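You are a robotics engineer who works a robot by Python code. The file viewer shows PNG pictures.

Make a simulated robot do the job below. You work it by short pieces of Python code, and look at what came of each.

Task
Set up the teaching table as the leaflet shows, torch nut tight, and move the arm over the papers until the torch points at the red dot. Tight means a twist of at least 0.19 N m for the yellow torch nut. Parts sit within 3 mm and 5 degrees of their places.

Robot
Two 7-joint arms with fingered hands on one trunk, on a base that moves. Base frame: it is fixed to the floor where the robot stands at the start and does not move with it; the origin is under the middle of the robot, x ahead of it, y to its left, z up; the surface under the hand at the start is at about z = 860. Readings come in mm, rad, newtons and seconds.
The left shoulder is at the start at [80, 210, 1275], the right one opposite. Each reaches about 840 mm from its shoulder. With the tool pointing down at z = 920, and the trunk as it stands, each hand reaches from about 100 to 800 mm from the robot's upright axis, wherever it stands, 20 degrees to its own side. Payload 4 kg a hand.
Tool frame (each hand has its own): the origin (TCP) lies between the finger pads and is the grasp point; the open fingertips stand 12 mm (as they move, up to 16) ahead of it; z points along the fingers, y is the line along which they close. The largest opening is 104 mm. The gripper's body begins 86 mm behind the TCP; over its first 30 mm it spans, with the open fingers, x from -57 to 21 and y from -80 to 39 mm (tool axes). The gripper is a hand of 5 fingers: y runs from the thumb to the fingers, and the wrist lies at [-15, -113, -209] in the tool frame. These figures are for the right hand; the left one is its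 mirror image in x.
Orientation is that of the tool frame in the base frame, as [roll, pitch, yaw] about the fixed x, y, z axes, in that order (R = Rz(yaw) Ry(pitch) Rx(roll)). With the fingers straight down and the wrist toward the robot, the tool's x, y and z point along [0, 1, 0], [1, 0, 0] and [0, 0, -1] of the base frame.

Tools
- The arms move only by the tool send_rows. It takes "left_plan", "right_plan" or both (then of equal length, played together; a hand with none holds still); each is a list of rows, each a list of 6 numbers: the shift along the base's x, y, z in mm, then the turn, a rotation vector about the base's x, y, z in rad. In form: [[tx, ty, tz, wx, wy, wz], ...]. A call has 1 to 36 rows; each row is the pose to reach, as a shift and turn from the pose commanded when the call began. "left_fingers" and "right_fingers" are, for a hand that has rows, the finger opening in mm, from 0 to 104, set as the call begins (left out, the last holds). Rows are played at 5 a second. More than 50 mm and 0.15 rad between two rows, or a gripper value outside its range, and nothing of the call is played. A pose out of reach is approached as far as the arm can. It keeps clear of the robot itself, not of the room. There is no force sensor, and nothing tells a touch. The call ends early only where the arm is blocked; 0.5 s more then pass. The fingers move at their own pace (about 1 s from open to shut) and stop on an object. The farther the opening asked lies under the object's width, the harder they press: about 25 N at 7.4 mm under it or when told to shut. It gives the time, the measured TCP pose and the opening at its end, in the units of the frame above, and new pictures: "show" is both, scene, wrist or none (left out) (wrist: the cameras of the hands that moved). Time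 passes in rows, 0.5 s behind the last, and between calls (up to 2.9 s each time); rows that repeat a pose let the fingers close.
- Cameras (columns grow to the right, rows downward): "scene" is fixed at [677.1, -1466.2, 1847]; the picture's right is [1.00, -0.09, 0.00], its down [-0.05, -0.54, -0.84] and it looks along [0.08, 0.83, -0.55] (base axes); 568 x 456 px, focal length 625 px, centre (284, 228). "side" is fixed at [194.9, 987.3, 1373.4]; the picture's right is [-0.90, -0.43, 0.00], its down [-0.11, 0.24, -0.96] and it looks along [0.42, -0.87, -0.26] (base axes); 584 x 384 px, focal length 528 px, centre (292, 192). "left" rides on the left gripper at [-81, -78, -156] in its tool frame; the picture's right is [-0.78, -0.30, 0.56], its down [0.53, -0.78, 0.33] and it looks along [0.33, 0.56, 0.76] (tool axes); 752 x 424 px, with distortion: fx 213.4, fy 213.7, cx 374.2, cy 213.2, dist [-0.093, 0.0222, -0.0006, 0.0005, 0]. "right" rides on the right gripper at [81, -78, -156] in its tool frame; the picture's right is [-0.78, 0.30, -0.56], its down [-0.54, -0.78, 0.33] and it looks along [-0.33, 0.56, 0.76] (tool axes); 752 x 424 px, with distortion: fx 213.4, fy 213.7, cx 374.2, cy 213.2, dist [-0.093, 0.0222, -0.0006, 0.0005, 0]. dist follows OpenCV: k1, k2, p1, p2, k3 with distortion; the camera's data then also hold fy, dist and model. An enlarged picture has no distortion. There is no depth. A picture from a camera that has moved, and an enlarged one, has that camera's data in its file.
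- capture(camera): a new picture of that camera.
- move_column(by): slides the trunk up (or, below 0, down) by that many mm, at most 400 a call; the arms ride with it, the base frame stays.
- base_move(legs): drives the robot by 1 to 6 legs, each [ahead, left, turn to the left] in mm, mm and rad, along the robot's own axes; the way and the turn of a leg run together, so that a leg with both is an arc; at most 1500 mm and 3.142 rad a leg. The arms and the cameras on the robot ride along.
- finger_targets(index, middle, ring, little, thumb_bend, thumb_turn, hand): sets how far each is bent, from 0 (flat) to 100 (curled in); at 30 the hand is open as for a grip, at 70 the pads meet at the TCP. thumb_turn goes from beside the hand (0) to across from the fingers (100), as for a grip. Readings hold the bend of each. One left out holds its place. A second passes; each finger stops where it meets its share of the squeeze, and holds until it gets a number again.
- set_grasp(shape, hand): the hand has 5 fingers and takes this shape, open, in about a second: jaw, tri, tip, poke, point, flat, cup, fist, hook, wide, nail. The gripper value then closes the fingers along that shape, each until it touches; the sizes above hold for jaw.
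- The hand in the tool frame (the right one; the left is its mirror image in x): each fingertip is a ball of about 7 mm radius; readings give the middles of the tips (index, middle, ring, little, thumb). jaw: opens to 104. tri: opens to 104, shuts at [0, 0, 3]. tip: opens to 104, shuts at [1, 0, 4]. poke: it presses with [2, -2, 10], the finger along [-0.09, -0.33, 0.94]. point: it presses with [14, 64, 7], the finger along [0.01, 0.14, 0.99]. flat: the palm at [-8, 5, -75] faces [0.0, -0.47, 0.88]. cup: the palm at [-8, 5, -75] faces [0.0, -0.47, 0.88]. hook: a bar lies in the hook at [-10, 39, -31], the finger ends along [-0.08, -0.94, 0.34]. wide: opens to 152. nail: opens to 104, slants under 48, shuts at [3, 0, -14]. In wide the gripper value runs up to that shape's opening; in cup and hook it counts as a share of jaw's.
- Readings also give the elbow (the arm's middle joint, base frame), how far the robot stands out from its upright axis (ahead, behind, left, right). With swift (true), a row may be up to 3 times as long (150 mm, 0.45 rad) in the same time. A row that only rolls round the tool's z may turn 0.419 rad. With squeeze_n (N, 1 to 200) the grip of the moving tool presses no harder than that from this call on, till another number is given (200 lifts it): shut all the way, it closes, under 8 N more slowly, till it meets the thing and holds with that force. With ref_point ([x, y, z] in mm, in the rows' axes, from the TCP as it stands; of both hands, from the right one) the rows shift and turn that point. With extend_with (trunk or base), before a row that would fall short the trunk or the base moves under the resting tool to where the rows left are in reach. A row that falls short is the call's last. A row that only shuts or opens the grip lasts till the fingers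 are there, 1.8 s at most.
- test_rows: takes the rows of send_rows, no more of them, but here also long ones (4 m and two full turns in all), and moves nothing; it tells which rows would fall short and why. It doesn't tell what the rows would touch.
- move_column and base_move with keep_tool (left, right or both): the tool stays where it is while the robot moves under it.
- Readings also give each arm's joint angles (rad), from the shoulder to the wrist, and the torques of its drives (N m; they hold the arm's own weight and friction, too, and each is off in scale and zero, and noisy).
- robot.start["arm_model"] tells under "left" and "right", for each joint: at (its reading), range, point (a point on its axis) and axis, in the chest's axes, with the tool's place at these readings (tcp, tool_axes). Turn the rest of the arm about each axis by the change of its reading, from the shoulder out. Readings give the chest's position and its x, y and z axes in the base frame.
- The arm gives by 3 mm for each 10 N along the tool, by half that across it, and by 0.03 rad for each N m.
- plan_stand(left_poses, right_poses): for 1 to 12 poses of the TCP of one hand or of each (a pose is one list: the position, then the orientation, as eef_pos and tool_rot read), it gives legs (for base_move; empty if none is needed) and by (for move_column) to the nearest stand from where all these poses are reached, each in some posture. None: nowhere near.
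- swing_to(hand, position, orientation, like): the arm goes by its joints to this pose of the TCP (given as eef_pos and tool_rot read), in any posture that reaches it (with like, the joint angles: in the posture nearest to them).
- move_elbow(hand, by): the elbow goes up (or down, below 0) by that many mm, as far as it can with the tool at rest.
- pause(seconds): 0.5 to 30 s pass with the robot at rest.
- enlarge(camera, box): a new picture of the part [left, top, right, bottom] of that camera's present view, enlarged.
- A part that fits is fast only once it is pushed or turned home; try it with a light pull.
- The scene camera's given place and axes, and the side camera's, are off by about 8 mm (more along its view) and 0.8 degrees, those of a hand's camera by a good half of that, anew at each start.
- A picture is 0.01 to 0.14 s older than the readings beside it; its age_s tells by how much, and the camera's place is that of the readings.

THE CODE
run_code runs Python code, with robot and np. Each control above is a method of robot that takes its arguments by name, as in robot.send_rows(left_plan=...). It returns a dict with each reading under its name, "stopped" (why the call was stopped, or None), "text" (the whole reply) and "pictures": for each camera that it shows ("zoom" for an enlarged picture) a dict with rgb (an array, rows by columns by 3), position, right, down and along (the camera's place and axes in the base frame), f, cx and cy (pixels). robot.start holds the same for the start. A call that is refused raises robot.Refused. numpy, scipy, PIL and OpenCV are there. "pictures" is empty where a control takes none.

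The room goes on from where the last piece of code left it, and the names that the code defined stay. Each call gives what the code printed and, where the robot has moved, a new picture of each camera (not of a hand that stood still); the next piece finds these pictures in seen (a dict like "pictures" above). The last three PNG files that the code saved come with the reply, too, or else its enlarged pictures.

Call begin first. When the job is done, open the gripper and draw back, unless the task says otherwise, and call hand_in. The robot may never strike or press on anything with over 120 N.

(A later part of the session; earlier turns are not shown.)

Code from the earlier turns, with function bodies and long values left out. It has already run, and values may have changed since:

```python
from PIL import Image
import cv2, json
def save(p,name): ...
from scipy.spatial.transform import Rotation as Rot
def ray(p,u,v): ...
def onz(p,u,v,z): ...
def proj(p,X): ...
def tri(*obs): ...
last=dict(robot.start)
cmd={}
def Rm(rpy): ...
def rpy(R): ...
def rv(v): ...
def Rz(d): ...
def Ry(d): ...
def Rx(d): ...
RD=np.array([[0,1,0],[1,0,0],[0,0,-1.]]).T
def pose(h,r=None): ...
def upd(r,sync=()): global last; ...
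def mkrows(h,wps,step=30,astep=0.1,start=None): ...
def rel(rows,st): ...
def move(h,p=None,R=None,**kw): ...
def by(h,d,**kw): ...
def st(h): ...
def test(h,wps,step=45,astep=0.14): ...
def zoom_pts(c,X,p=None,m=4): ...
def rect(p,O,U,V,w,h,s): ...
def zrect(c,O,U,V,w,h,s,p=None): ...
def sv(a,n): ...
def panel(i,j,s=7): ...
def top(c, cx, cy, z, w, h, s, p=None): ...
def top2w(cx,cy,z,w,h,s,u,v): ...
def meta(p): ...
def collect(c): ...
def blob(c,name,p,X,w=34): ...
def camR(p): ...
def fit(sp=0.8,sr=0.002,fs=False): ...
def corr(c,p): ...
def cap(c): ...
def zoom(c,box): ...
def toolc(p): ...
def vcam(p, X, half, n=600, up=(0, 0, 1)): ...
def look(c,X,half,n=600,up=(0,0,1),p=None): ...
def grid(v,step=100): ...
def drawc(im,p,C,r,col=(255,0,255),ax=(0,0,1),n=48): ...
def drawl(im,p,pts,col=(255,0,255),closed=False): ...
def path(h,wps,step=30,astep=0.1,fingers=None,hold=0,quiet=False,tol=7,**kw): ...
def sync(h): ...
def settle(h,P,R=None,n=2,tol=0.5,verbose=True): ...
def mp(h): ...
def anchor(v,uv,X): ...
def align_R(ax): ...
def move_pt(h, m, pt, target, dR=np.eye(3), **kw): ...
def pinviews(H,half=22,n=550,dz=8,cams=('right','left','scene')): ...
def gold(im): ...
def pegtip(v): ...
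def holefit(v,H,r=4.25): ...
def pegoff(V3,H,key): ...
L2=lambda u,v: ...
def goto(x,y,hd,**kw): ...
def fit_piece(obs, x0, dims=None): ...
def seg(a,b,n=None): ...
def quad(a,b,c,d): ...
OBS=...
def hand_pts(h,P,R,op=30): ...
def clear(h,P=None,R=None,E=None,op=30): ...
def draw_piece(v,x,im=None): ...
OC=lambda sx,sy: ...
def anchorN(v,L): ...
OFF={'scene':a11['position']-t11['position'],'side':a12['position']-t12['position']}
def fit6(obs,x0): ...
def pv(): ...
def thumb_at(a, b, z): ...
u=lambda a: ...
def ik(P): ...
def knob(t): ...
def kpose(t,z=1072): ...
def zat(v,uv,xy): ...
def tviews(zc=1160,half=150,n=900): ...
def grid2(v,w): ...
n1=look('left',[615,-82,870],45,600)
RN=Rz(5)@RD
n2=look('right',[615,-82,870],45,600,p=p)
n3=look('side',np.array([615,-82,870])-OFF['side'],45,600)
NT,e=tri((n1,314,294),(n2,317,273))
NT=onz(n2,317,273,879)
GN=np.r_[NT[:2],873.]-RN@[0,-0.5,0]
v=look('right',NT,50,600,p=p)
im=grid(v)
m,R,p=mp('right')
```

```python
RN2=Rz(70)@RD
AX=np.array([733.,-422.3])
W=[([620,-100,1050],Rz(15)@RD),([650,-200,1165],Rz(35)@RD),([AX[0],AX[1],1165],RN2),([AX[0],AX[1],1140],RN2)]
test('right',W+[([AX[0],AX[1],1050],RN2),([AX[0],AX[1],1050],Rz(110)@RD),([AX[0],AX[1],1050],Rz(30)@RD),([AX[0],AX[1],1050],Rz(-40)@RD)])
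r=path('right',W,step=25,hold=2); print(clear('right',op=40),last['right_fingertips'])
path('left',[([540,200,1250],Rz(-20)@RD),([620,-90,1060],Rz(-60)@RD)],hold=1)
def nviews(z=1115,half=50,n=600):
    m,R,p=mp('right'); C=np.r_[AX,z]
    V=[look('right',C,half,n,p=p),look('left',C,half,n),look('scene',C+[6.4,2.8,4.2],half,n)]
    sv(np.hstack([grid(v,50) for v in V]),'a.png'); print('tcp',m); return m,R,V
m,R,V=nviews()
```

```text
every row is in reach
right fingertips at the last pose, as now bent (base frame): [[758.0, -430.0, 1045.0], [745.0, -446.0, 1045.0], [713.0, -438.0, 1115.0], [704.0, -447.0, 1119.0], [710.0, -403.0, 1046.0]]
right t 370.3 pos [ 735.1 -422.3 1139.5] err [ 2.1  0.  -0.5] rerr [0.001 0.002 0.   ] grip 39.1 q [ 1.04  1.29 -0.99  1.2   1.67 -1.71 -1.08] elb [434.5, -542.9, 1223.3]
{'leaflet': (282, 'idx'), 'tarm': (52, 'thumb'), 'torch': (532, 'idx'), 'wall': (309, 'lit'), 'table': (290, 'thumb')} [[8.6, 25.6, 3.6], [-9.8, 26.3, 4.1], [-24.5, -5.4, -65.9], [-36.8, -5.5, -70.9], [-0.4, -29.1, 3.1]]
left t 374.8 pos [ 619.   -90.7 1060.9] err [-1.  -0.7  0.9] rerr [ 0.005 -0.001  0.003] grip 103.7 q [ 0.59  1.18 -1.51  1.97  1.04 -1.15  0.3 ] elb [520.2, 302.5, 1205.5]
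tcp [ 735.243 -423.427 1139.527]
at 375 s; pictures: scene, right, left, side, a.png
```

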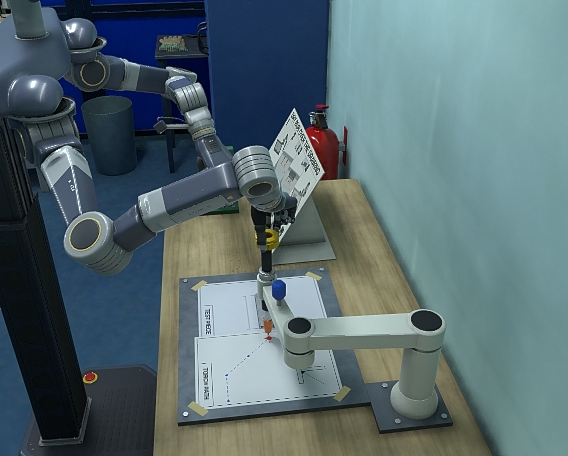

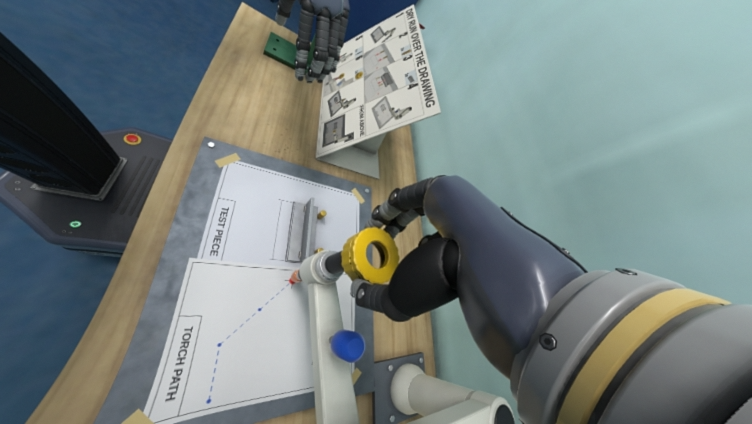

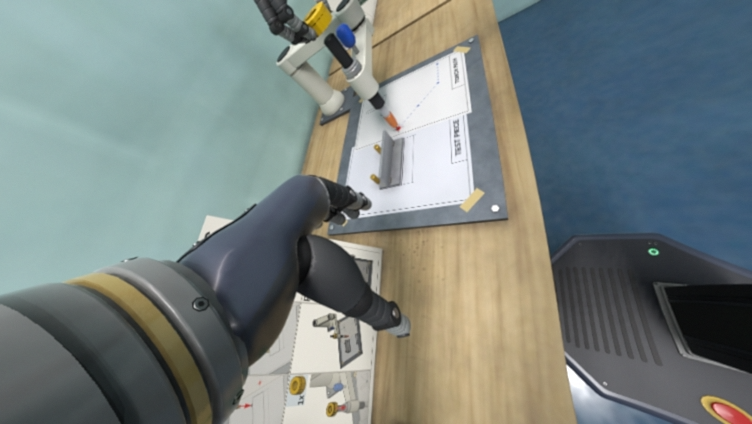

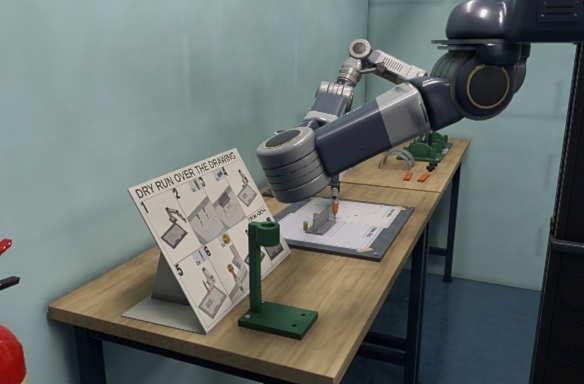

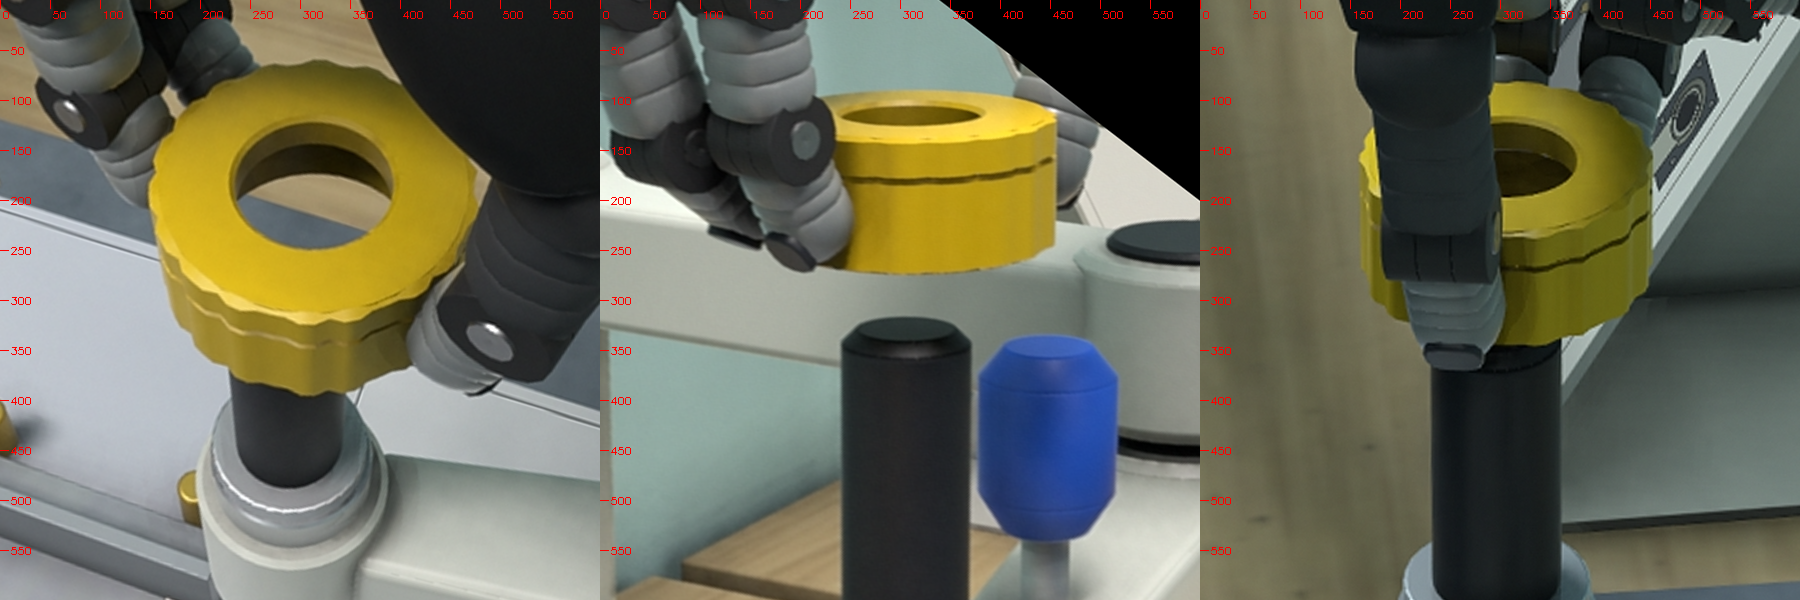

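```python
by('right',[-1.7,4,0],step=3,quiet=True)
by('right',[0,0,-22],step=5,hold=2)
m,R,V=nviews(1110)
```

```text
right t 377.6 pos [ 729.6 -418.3 1115.7] err [-1.7  0.  -2.3] rerr [0.001 0.002 0.   ] grip 38.3 q [ 1.07  1.23 -1.02  1.24  1.65 -1.68 -1.09] elb [423.4, -542.5, 1209.7]
tcp [ 730.506 -419.265 1115.785]
at 378 s; pictures: scene, right, side, a.png
```

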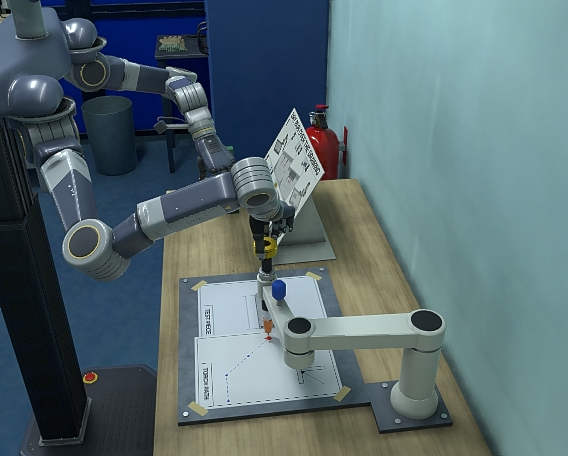

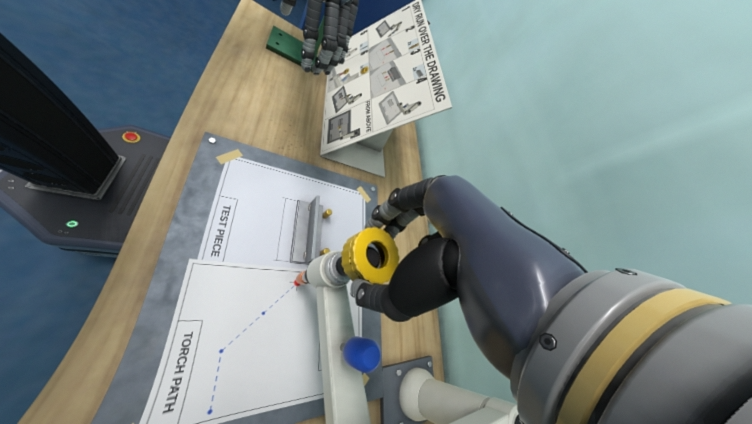

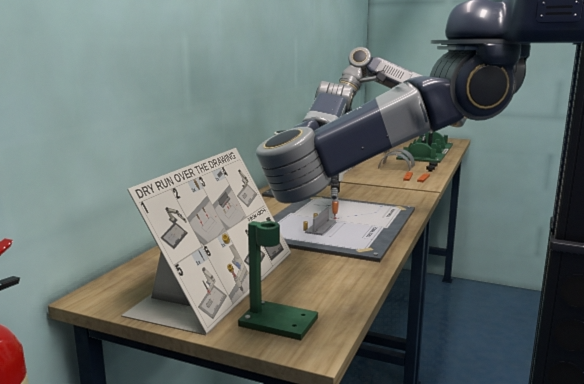

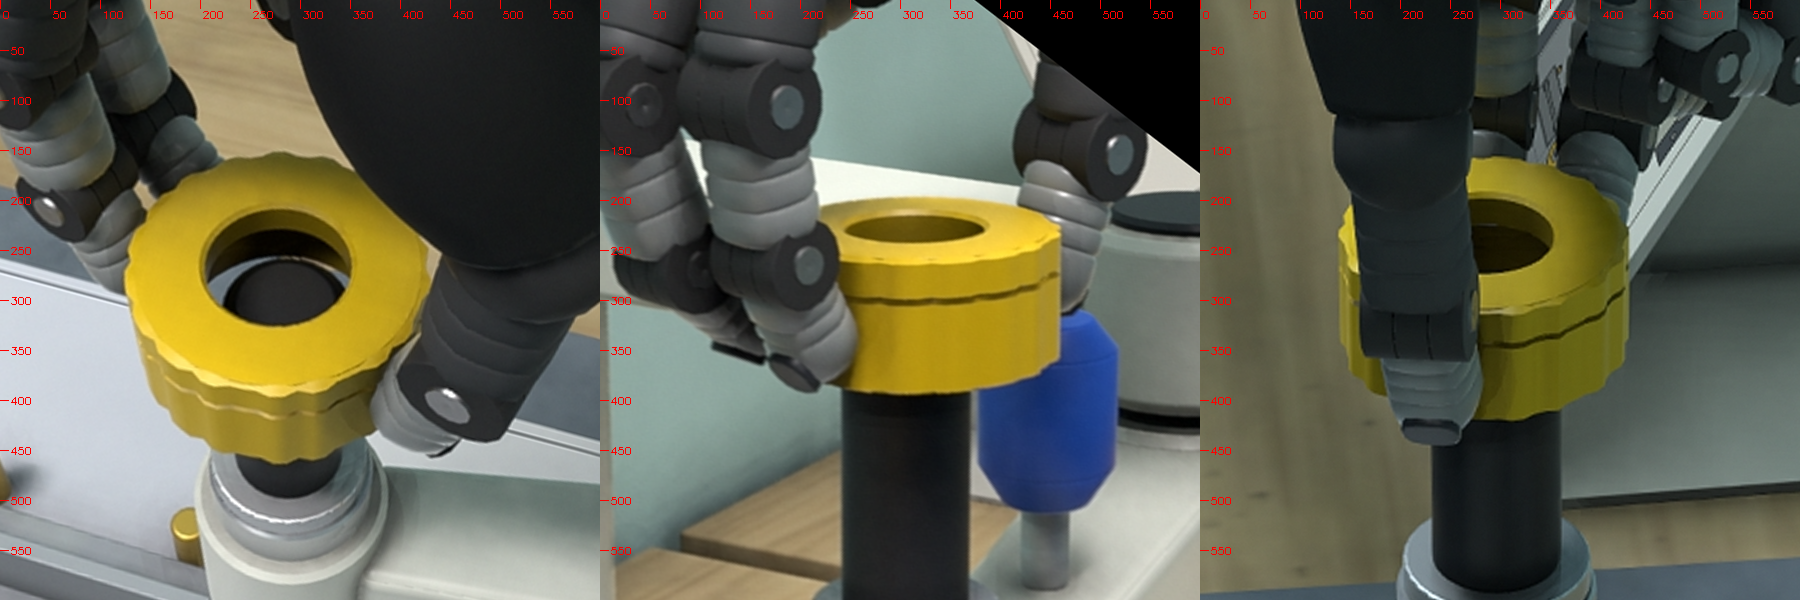

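```python
by('right',[1.4,-0.3,-2],step=3,hold=1)
m,R,V=nviews(1110); sv(np.array(Image.open('a.png')),'b.png')
by('right',[0,0,-20],step=3,hold=2)
m,R,V=nviews(1090)
```

```text
right t 378.2 pos [ 733.  -417.6 1114. ] err [ 0.3  1.  -2. ] rerr [0.001 0.002 0.   ] grip 38.3 q [ 1.06  1.23 -1.02  1.23  1.64 -1.67 -1.09] elb [427.4, -537.0, 1209.7]
tcp [ 731.095 -417.101 1114.75 ]
right t 380.1 pos [ 732.8 -417.  1094.2] err [ 0.1  1.6 -1.8] rerr [0.001 0.002 0.   ] grip 38.2 q [ 1.07  1.19 -1.03  1.23  1.61 -1.65 -1.12] elb [423.8, -535.8, 1197.1]
tcp [ 732.133 -417.575 1093.94 ]
at 380 s; pictures: scene, right, side, b.png, a.png
```

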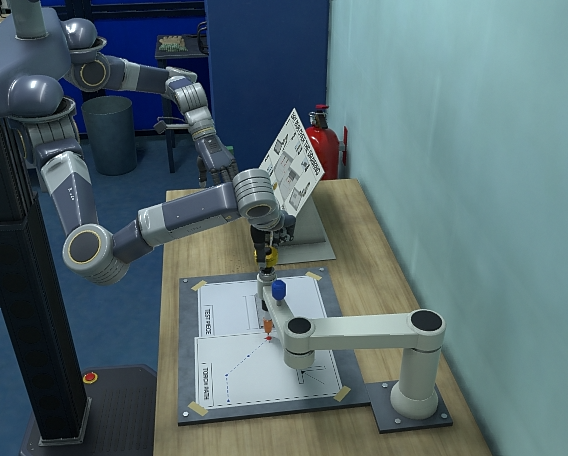

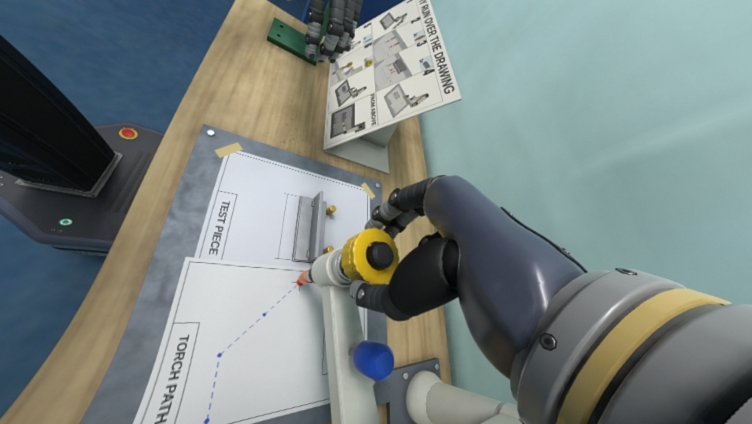

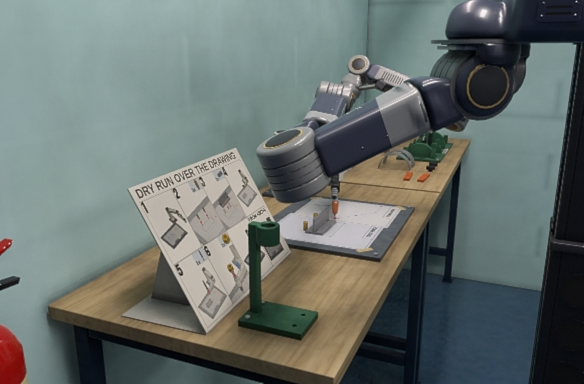

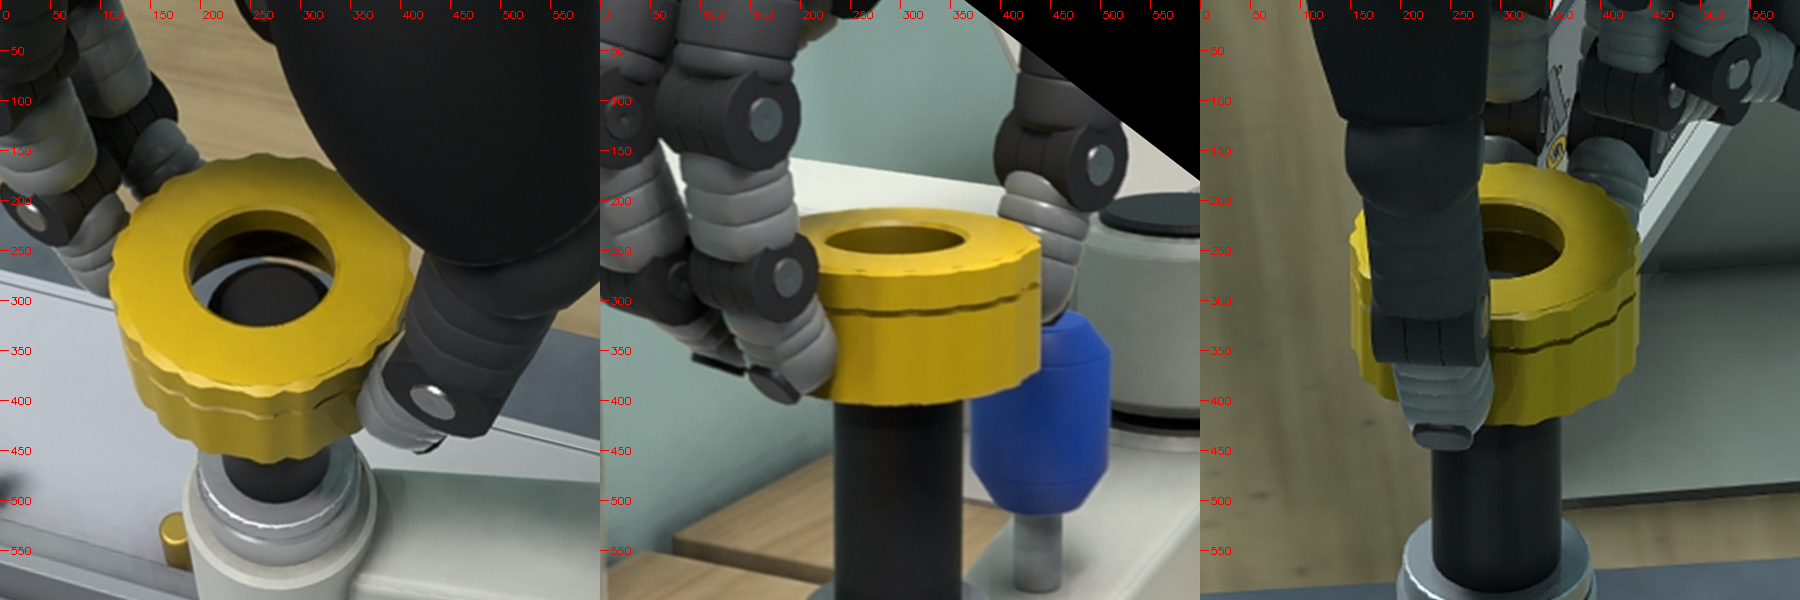

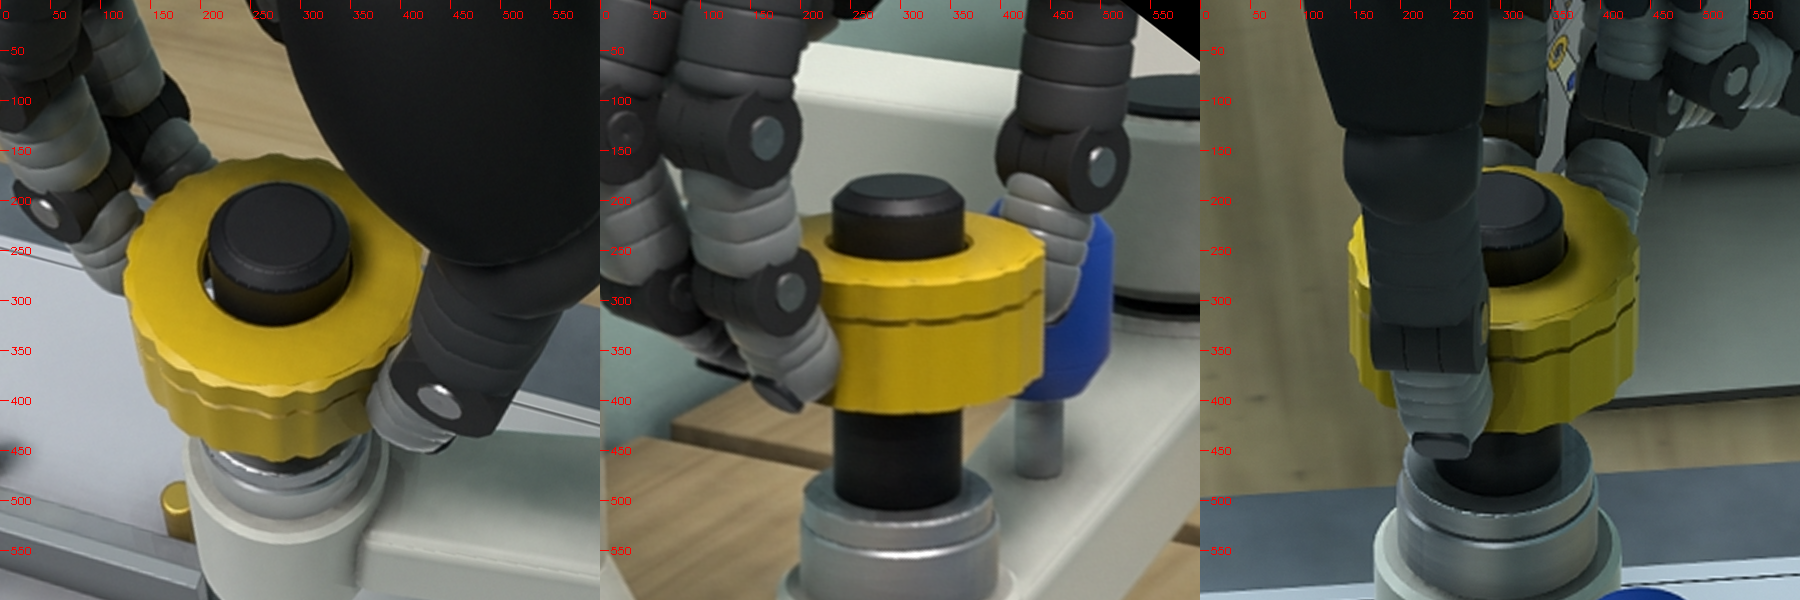

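```python
by('right',[0,-0.4,-21],step=4,hold=1)
m,R,V=nviews(1065); sv(np.array(Image.open('a.png')),'b.png')
by('right',[0,0,-9],step=1.5,hold=2); print(last['right_fingertips'],last['right_joint torques'])
m,R,V=nviews(1065)
```

```text
right t 381.8 pos [ 732.4 -418.6 1074.3] err [-0.3  0.4 -0.7] rerr [ 0.002  0.    -0.006] grip 38.2 q [ 1.08  1.16 -1.07  1.23  1.61 -1.62 -1.15] elb [419.2, -535.3, 1191.7]
tcp [ 732.773 -418.648 1074.065]
right t 383.4 pos [ 731.9 -419.1 1064.6] err [-0.8 -0.1 -1.4] rerr [ 0.     0.002 -0.003] grip 38.2 q [ 1.08  1.14 -1.08  1.22  1.59 -1.61 -1.17] elb [417.8, -535.3, 1184.1]
[[8.5, 25.4, 4.9], [-9.4, 26.7, 3.1], [-24.5, -5.4, -65.9], [-36.8, -5.5, -70.9], [0.4, -29.8, 2.4]] [-0.3, 13.08, 4.49, 3.17, 0.87, 0.43, -0.08]
tcp [ 732.767 -419.074 1064.944]
at 383 s; pictures: scene, right, side, b.png, a.png
```

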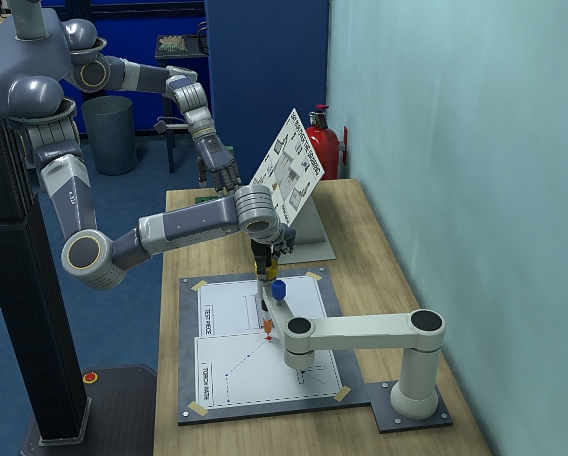

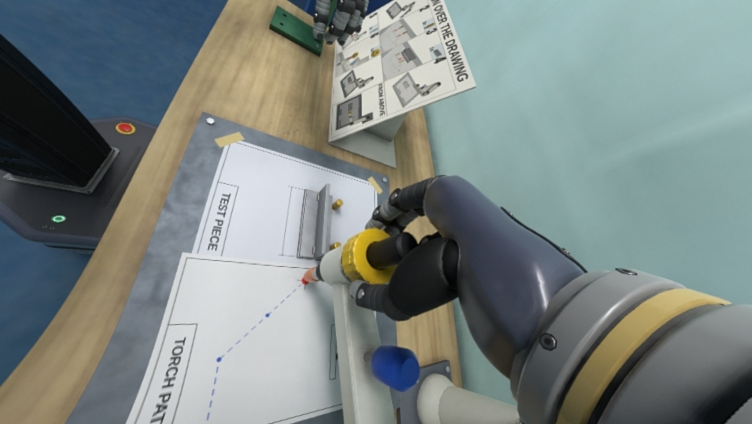

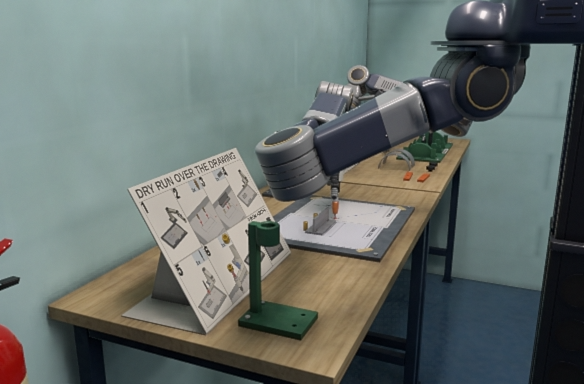

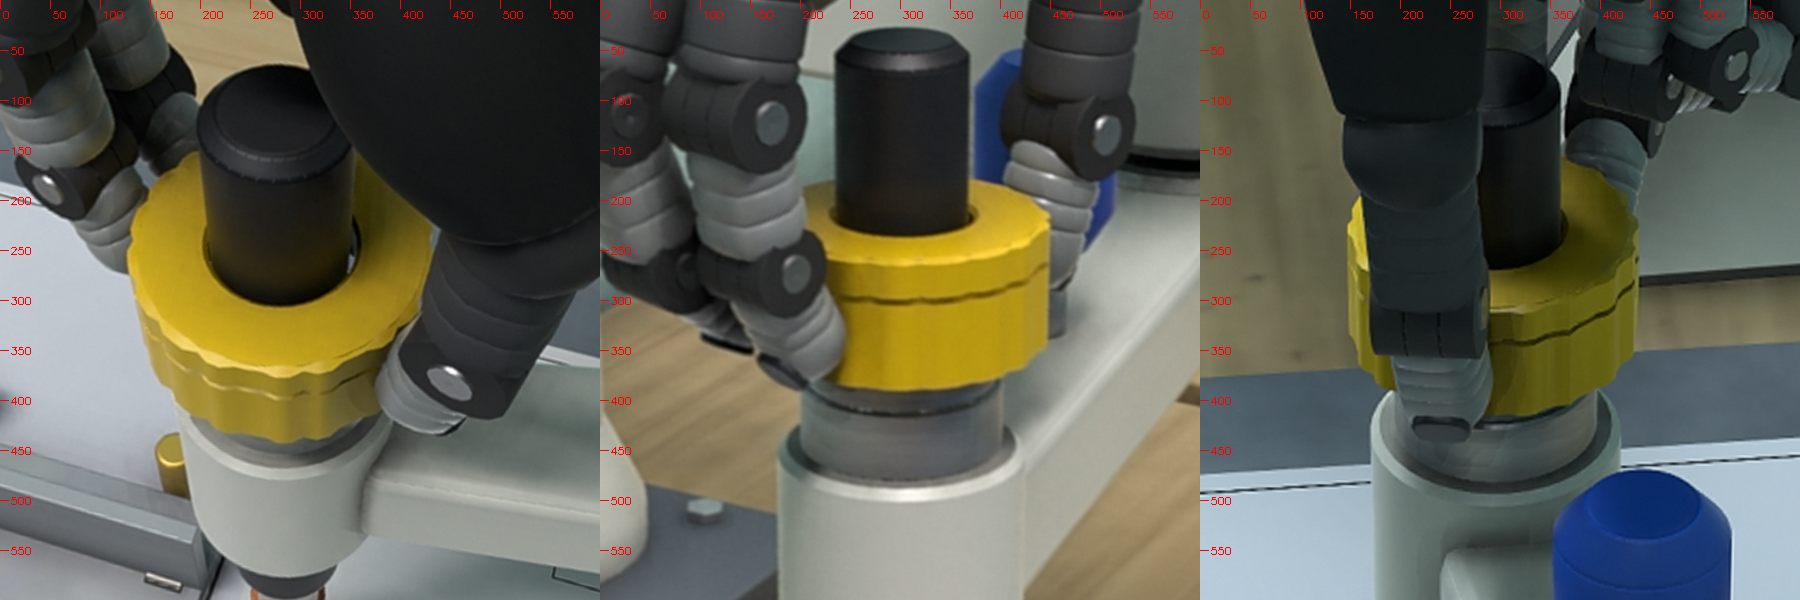

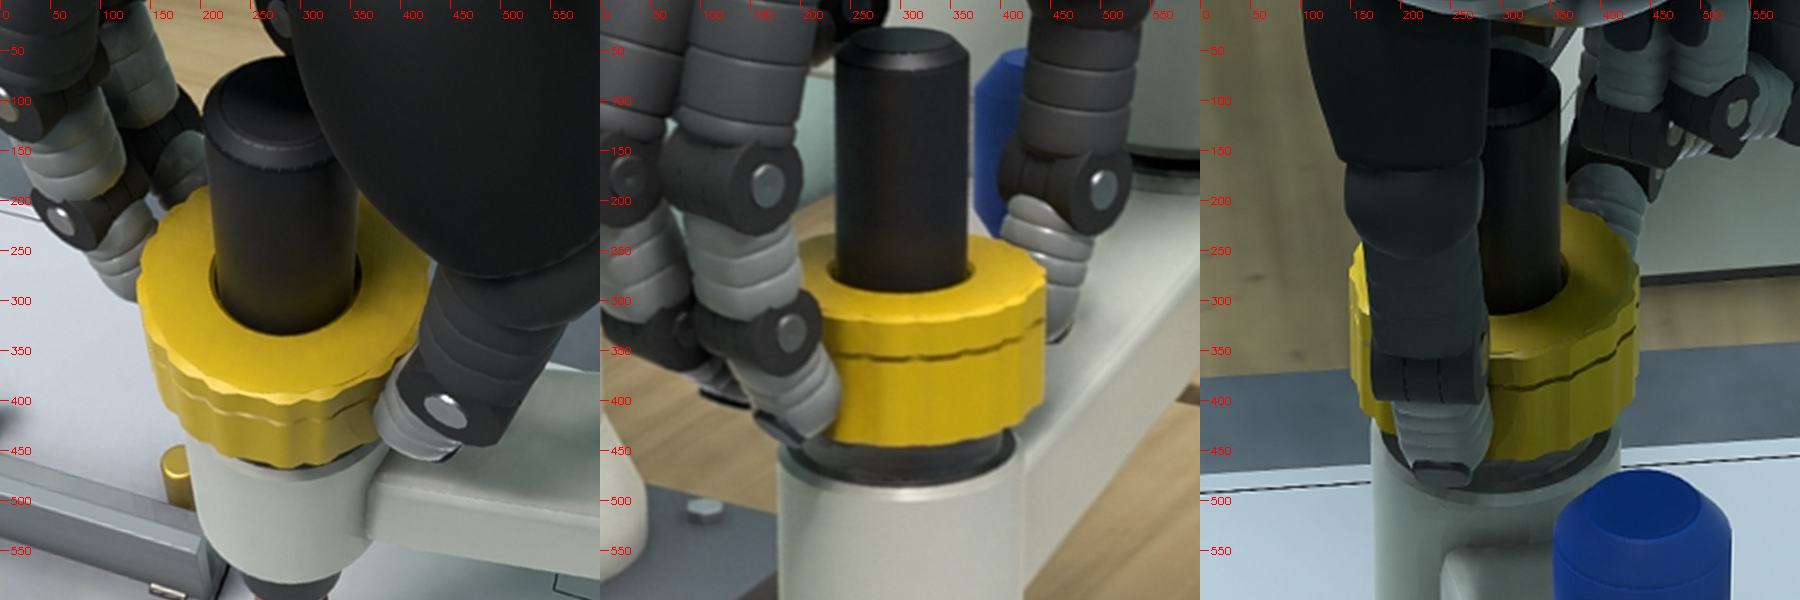

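```python
def nutz():
    # height of the nut's near bottom edge, from the left camera, against the torch top
    v=look('left',np.r_[AX,1070],50,800); im=cv2.GaussianBlur(v['rgb'],(0,0),1).astype(float)
    dk=(im[20:330,300:490].max(2)<75); cols=np.where(dk[150:200].mean(0)>0.8)[0]; cx=int(cols.mean())+300
    col=im[:,cx-6:cx+7].mean(1); yel=(col[:,0]-col[:,2])>50
    yt=np.where(col.max(1)<85)[0].min(); ys=np.where(yel)[0]; ys=ys[ys>yt+100]
    k=v['D']/v['f']/np.sqrt(1-v['along'][2]**2)
    return round((ys.min()-yt)*k,2),round((ys.max()-yt)*k,2)
print(nutz())
for i in range(2):
    by('right',[0,0,-2.5],step=1.3,hold=2); print(nutz(),last['right_fingertips'],last['right_joint torques'])
m,R,V=nviews(1065)
```

```text
(np.float64(46.46), np.float64(73.87))
right t 384.3 pos [ 732.5 -419.3 1063.2] err [-0.2 -0.3 -0.3] rerr [ 0.     0.002 -0.003] grip 38.3 q [ 1.08  1.14 -1.08  1.22  1.59 -1.61 -1.17] elb [417.8, -535.3, 1184.1]
(np.float64(47.12), np.float64(74.53)) [[8.8, 26.6, 4.0], [-9.4, 26.7, 3.1], [-24.5, -5.4, -65.9], [-36.8, -5.5, -70.9], [0.4, -29.8, 2.4]] [-0.13, 13.14, 4.45, 3.17, 0.78, 0.44, -0.08]
right t 385.4 pos [ 732.9 -418.8 1061.6] err [0.2 0.2 0.6] rerr [ 0.001  0.001 -0.003] grip 38.1 q [ 1.08  1.14 -1.08  1.22  1.59 -1.6  -1.18] elb [417.4, -532.6, 1184.8]
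(np.float64(48.84), np.float64(76.11)) [[8.8, 26.2, 4.4], [-8.6, 24.7, 3.9], [-24.5, -5.4, -65.9], [-36.8, -5.5, -70.9], [0.4, -29.8, 2.4]] [-0.72, 12.12, 3.45, 2.52, 0.48, 0.57, -0.2]
tcp [ 732.861 -418.755 1061.609]
at 385 s; pictures: scene, right, side, a.png
```

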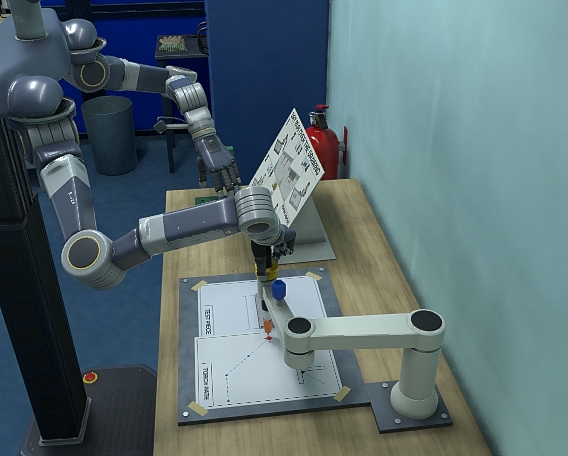

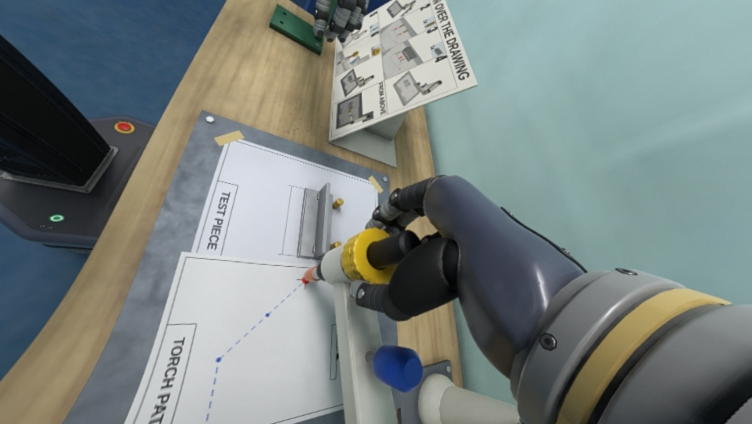

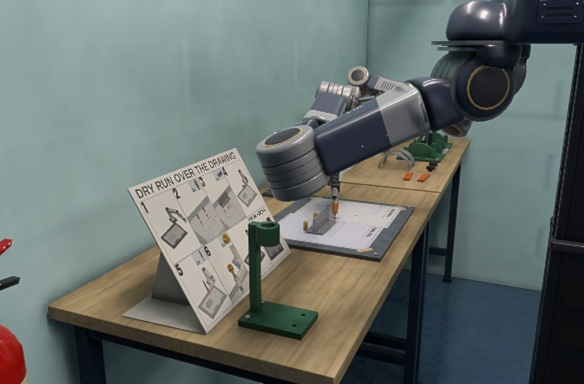

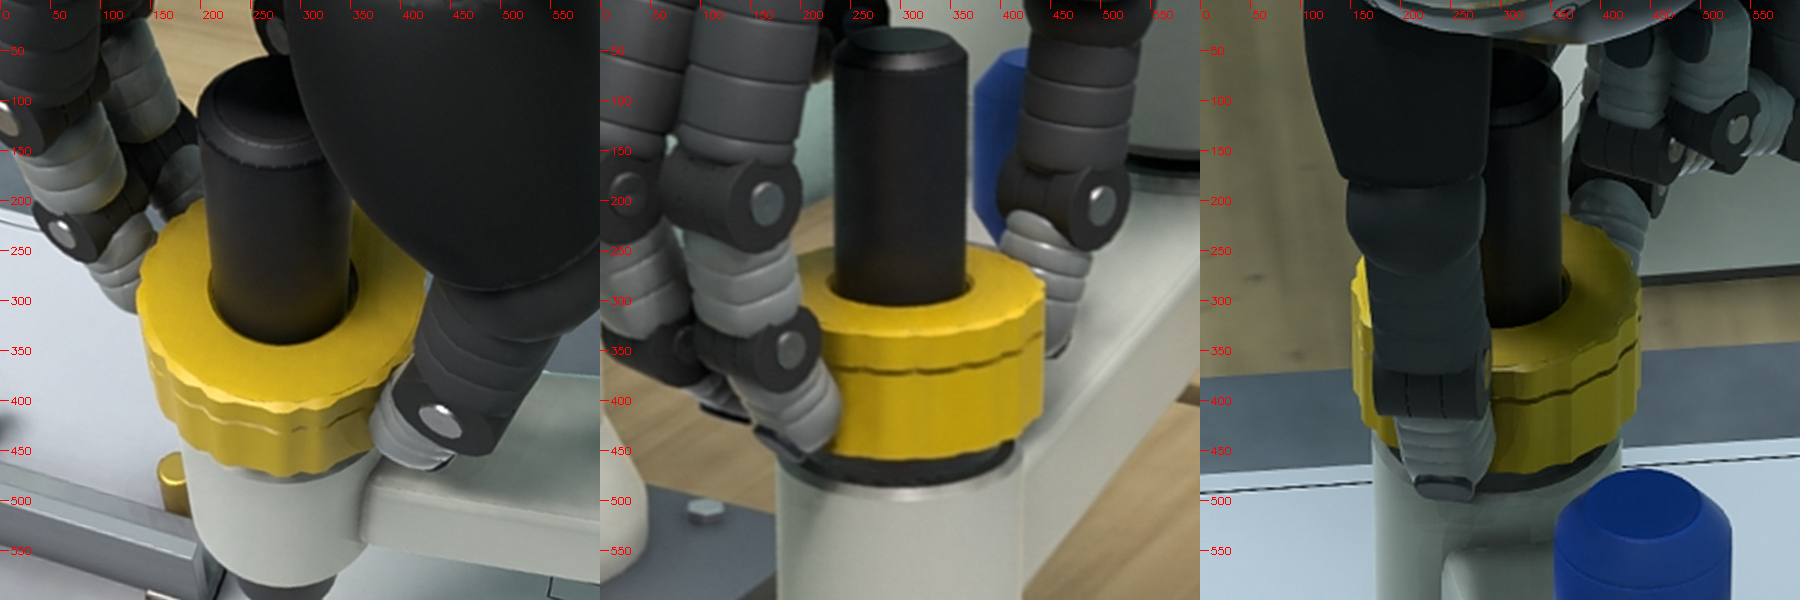

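```python
NC=np.array([0.3,-2.5,0])
C=cmd['right'][0]+cmd['right'][1]@NC; print(C)
def npose(yaw,z): 
    R=Rz(yaw)@RD; return np.r_[C[:2],z]-R@NC,R
def turn(y0,y1,z0,z1,dstep=6,**kw):
    n=int(np.ceil(abs(y1-y0)/dstep)); return path('right',[npose(y0+(y1-y0)*i/n,z0+(z1-z0)*i/n) for i in range(1,n+1)],astep=0.4,**kw)
z=cmd['right'][0][2]
turn(70,20,z,z-0.8,hold=1); print(nutz(),last['right_fingertips'],last['right_joint torques'])
m,R,V=nviews(1065); sv(np.array(Image.open('a.png')),'b.png')
turn(20,-35,z-0.8,z-1.5,hold=1); print(nutz(),last['right_fingertips'],last['right_joint torques'])
m,R,V=nviews(1065)
```

```text
[ 731.563 -421.247 1061.   ]
right t 387.6 pos [ 733.  -420.3 1061.1] err [-1.   0.4  0.9] rerr [0.003 0.002 0.   ] grip 38.9 q [ 1.27  0.99 -1.16  1.65  1.1  -1.33 -0.19] elb [363.6, -528.7, 1144.8]
(np.float64(58.6), np.float64(85.72)) [[8.8, 26.2, 4.4], [-9.1, 24.9, 2.9], [-24.5, -5.4, -65.9], [-36.8, -5.5, -70.9], [0.6, -29.1, 3.3]] [-0.23, 9.5, 3.06, 2.6, -0.09, 0.55, -0.1]
tcp [ 733.804 -420.216 1061.187]
right t 389.9 pos [ 733.7 -420.9 1061.1] err [0.3 2.  1.6] rerr [ 0.002 -0.004  0.003] grip 39.0 q [ 1.09  0.93 -1.2   1.82  0.41 -1.66  0.93] elb [398.1, -501.4, 1132.3]
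(np.float64(59.25), np.float64(85.71)) [[8.8, 26.2, 4.4], [-9.1, 24.9, 2.9], [-24.5, -5.4, -65.9], [-36.8, -5.5, -70.9], [0.6, -29.1, 3.3]] [-0.5, 9.61, 3.0, 2.06, -0.55, 0.23, -0.05]
tcp [ 733.542 -421.975 1061.235]
at 390 s; pictures: scene, right, side, b.png, a.png
```

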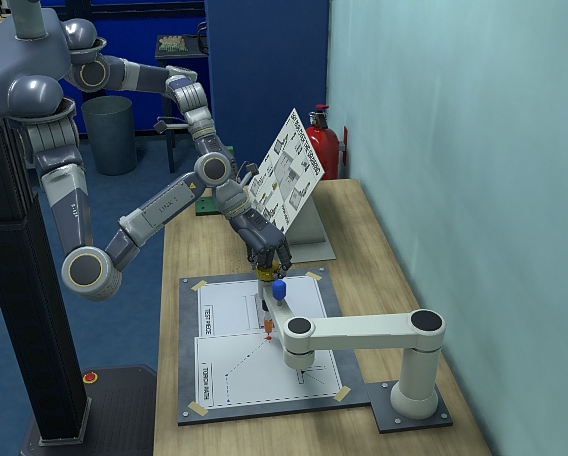

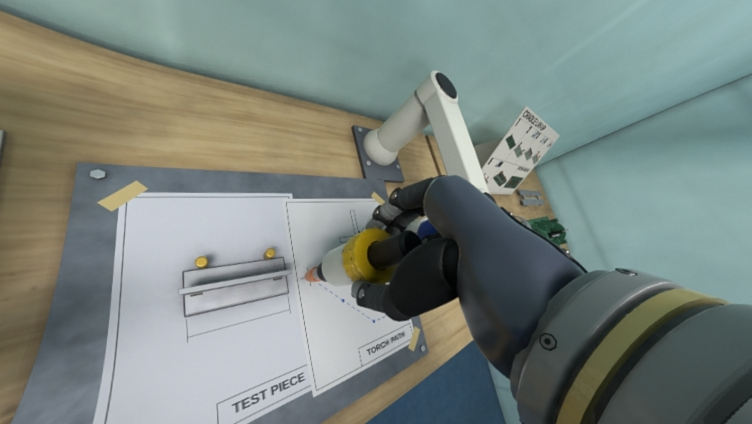

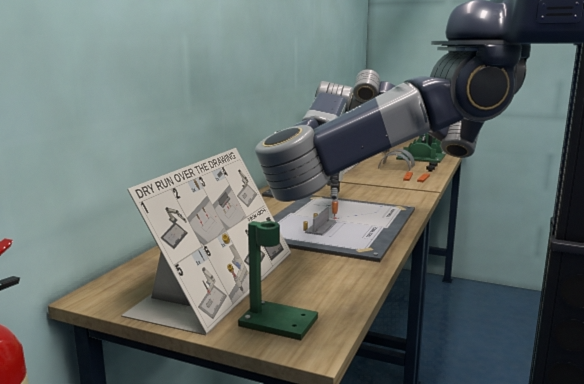

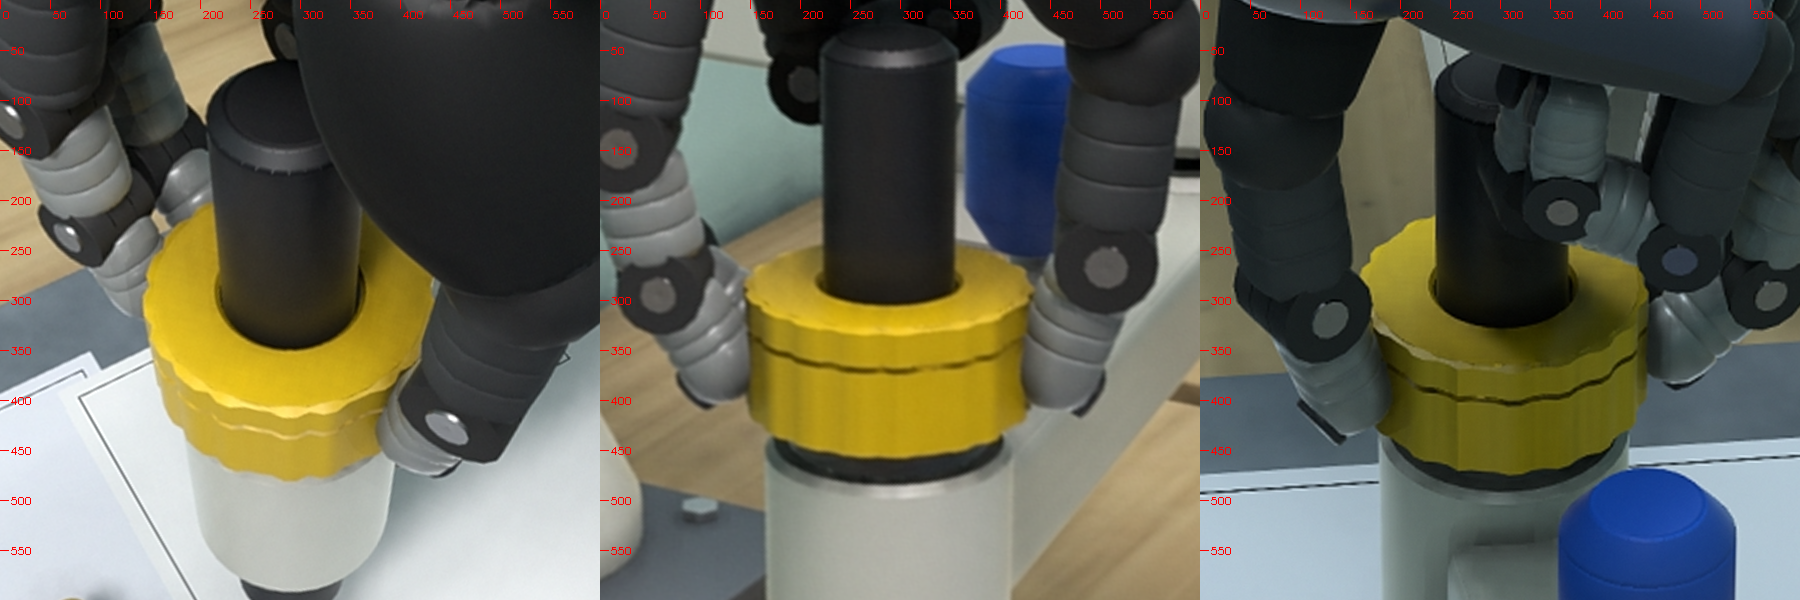

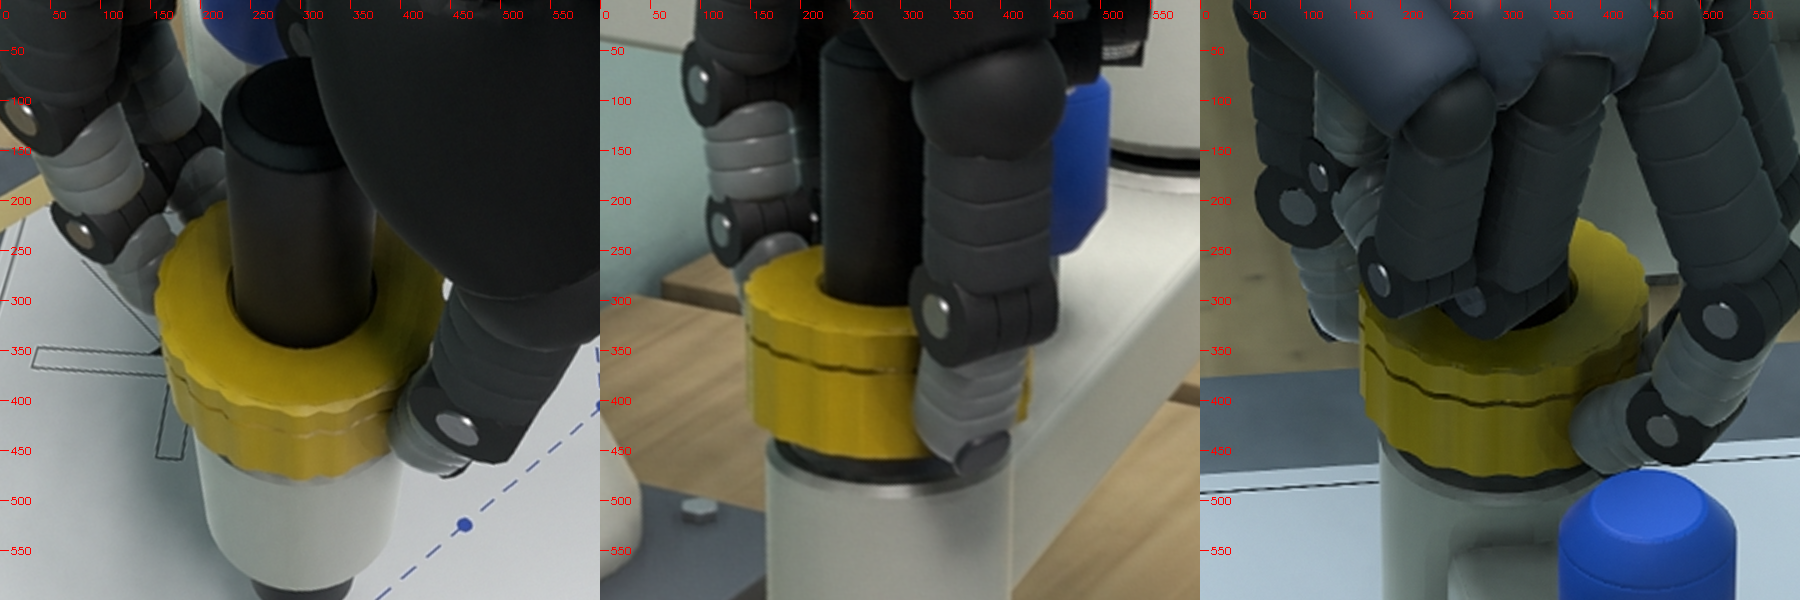

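```python
def gap(save=None):
    v=look('left',np.r_[AX,1045],30,720); im=cv2.GaussianBlur(v['rgb'],(0,0),1).astype(float); out=[]
    k=v['D']/v['f']/np.sqrt(1-v['along'][2]**2)
    for x in range(300,400,10):
        col=im[:,x-3:x+4].mean(1); y=col[:,0]-col[:,2]; ys=np.where(y>40)[0]
        if len(ys)==0: continue
        yb=ys.max(); seg_=col[yb+3:yb+110,2]
        if len(seg_)<100 or seg_[:8].mean()>90: continue
        d=np.convolve(seg_,[1,1,1,0,-1,-1,-1],'valid'); out.append((np.argmax(d)+6)*k)
    if save: sv(v['rgb'],save)
    return round(float(np.median(out)),2) if out else None,len(out)
def rep():
    P,R=pose('right'); w=Rot.from_matrix(R@cmd['right'][1].T).as_rotvec()
    t=np.array(last['right_fingertips']); print('  z',round(P[2],1),'err',np.round(P-cmd['right'][0],1),'yawlag',round(w[2],3),'gap',gap(),'tips',t[[0,1,4],:2].tolist(),'tq',last['right_joint torques'][4:])
def nutpic(n=400): 
    m,R,p=mp('right'); return look('right',m+R@NC,36,n,p=p,up=-R[:,2])['rgb']
z=cmd['right'][0][2]
by('right',[0,0,0],fingers=62,hold=3,quiet=True); rep()
turn(-35,100,z,z,dstep=12,hold=1,quiet=True); rep()
m,R,V=nviews(1065)
```

```text
z 1059.3 err [-0.4  1.8 -0.2] yawlag 0.003 gap (4.95, 10) tips [[8.3, 36.5], [-8.2, 37.8], [-1.3, -38.5]] tq [-0.62, 0.58, -0.11]
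  z 1059.8 err [ 0.4 -0.2  0.3] yawlag 0.004 gap (5.04, 2) tips [[8.3, 36.5], [-8.2, 37.8], [-1.3, -38.5]] tq [0.72, 0.04, -0.05]
tcp [ 730.541 -419.205 1060.091]
at 395 s; pictures: scene, right, side, a.png
```

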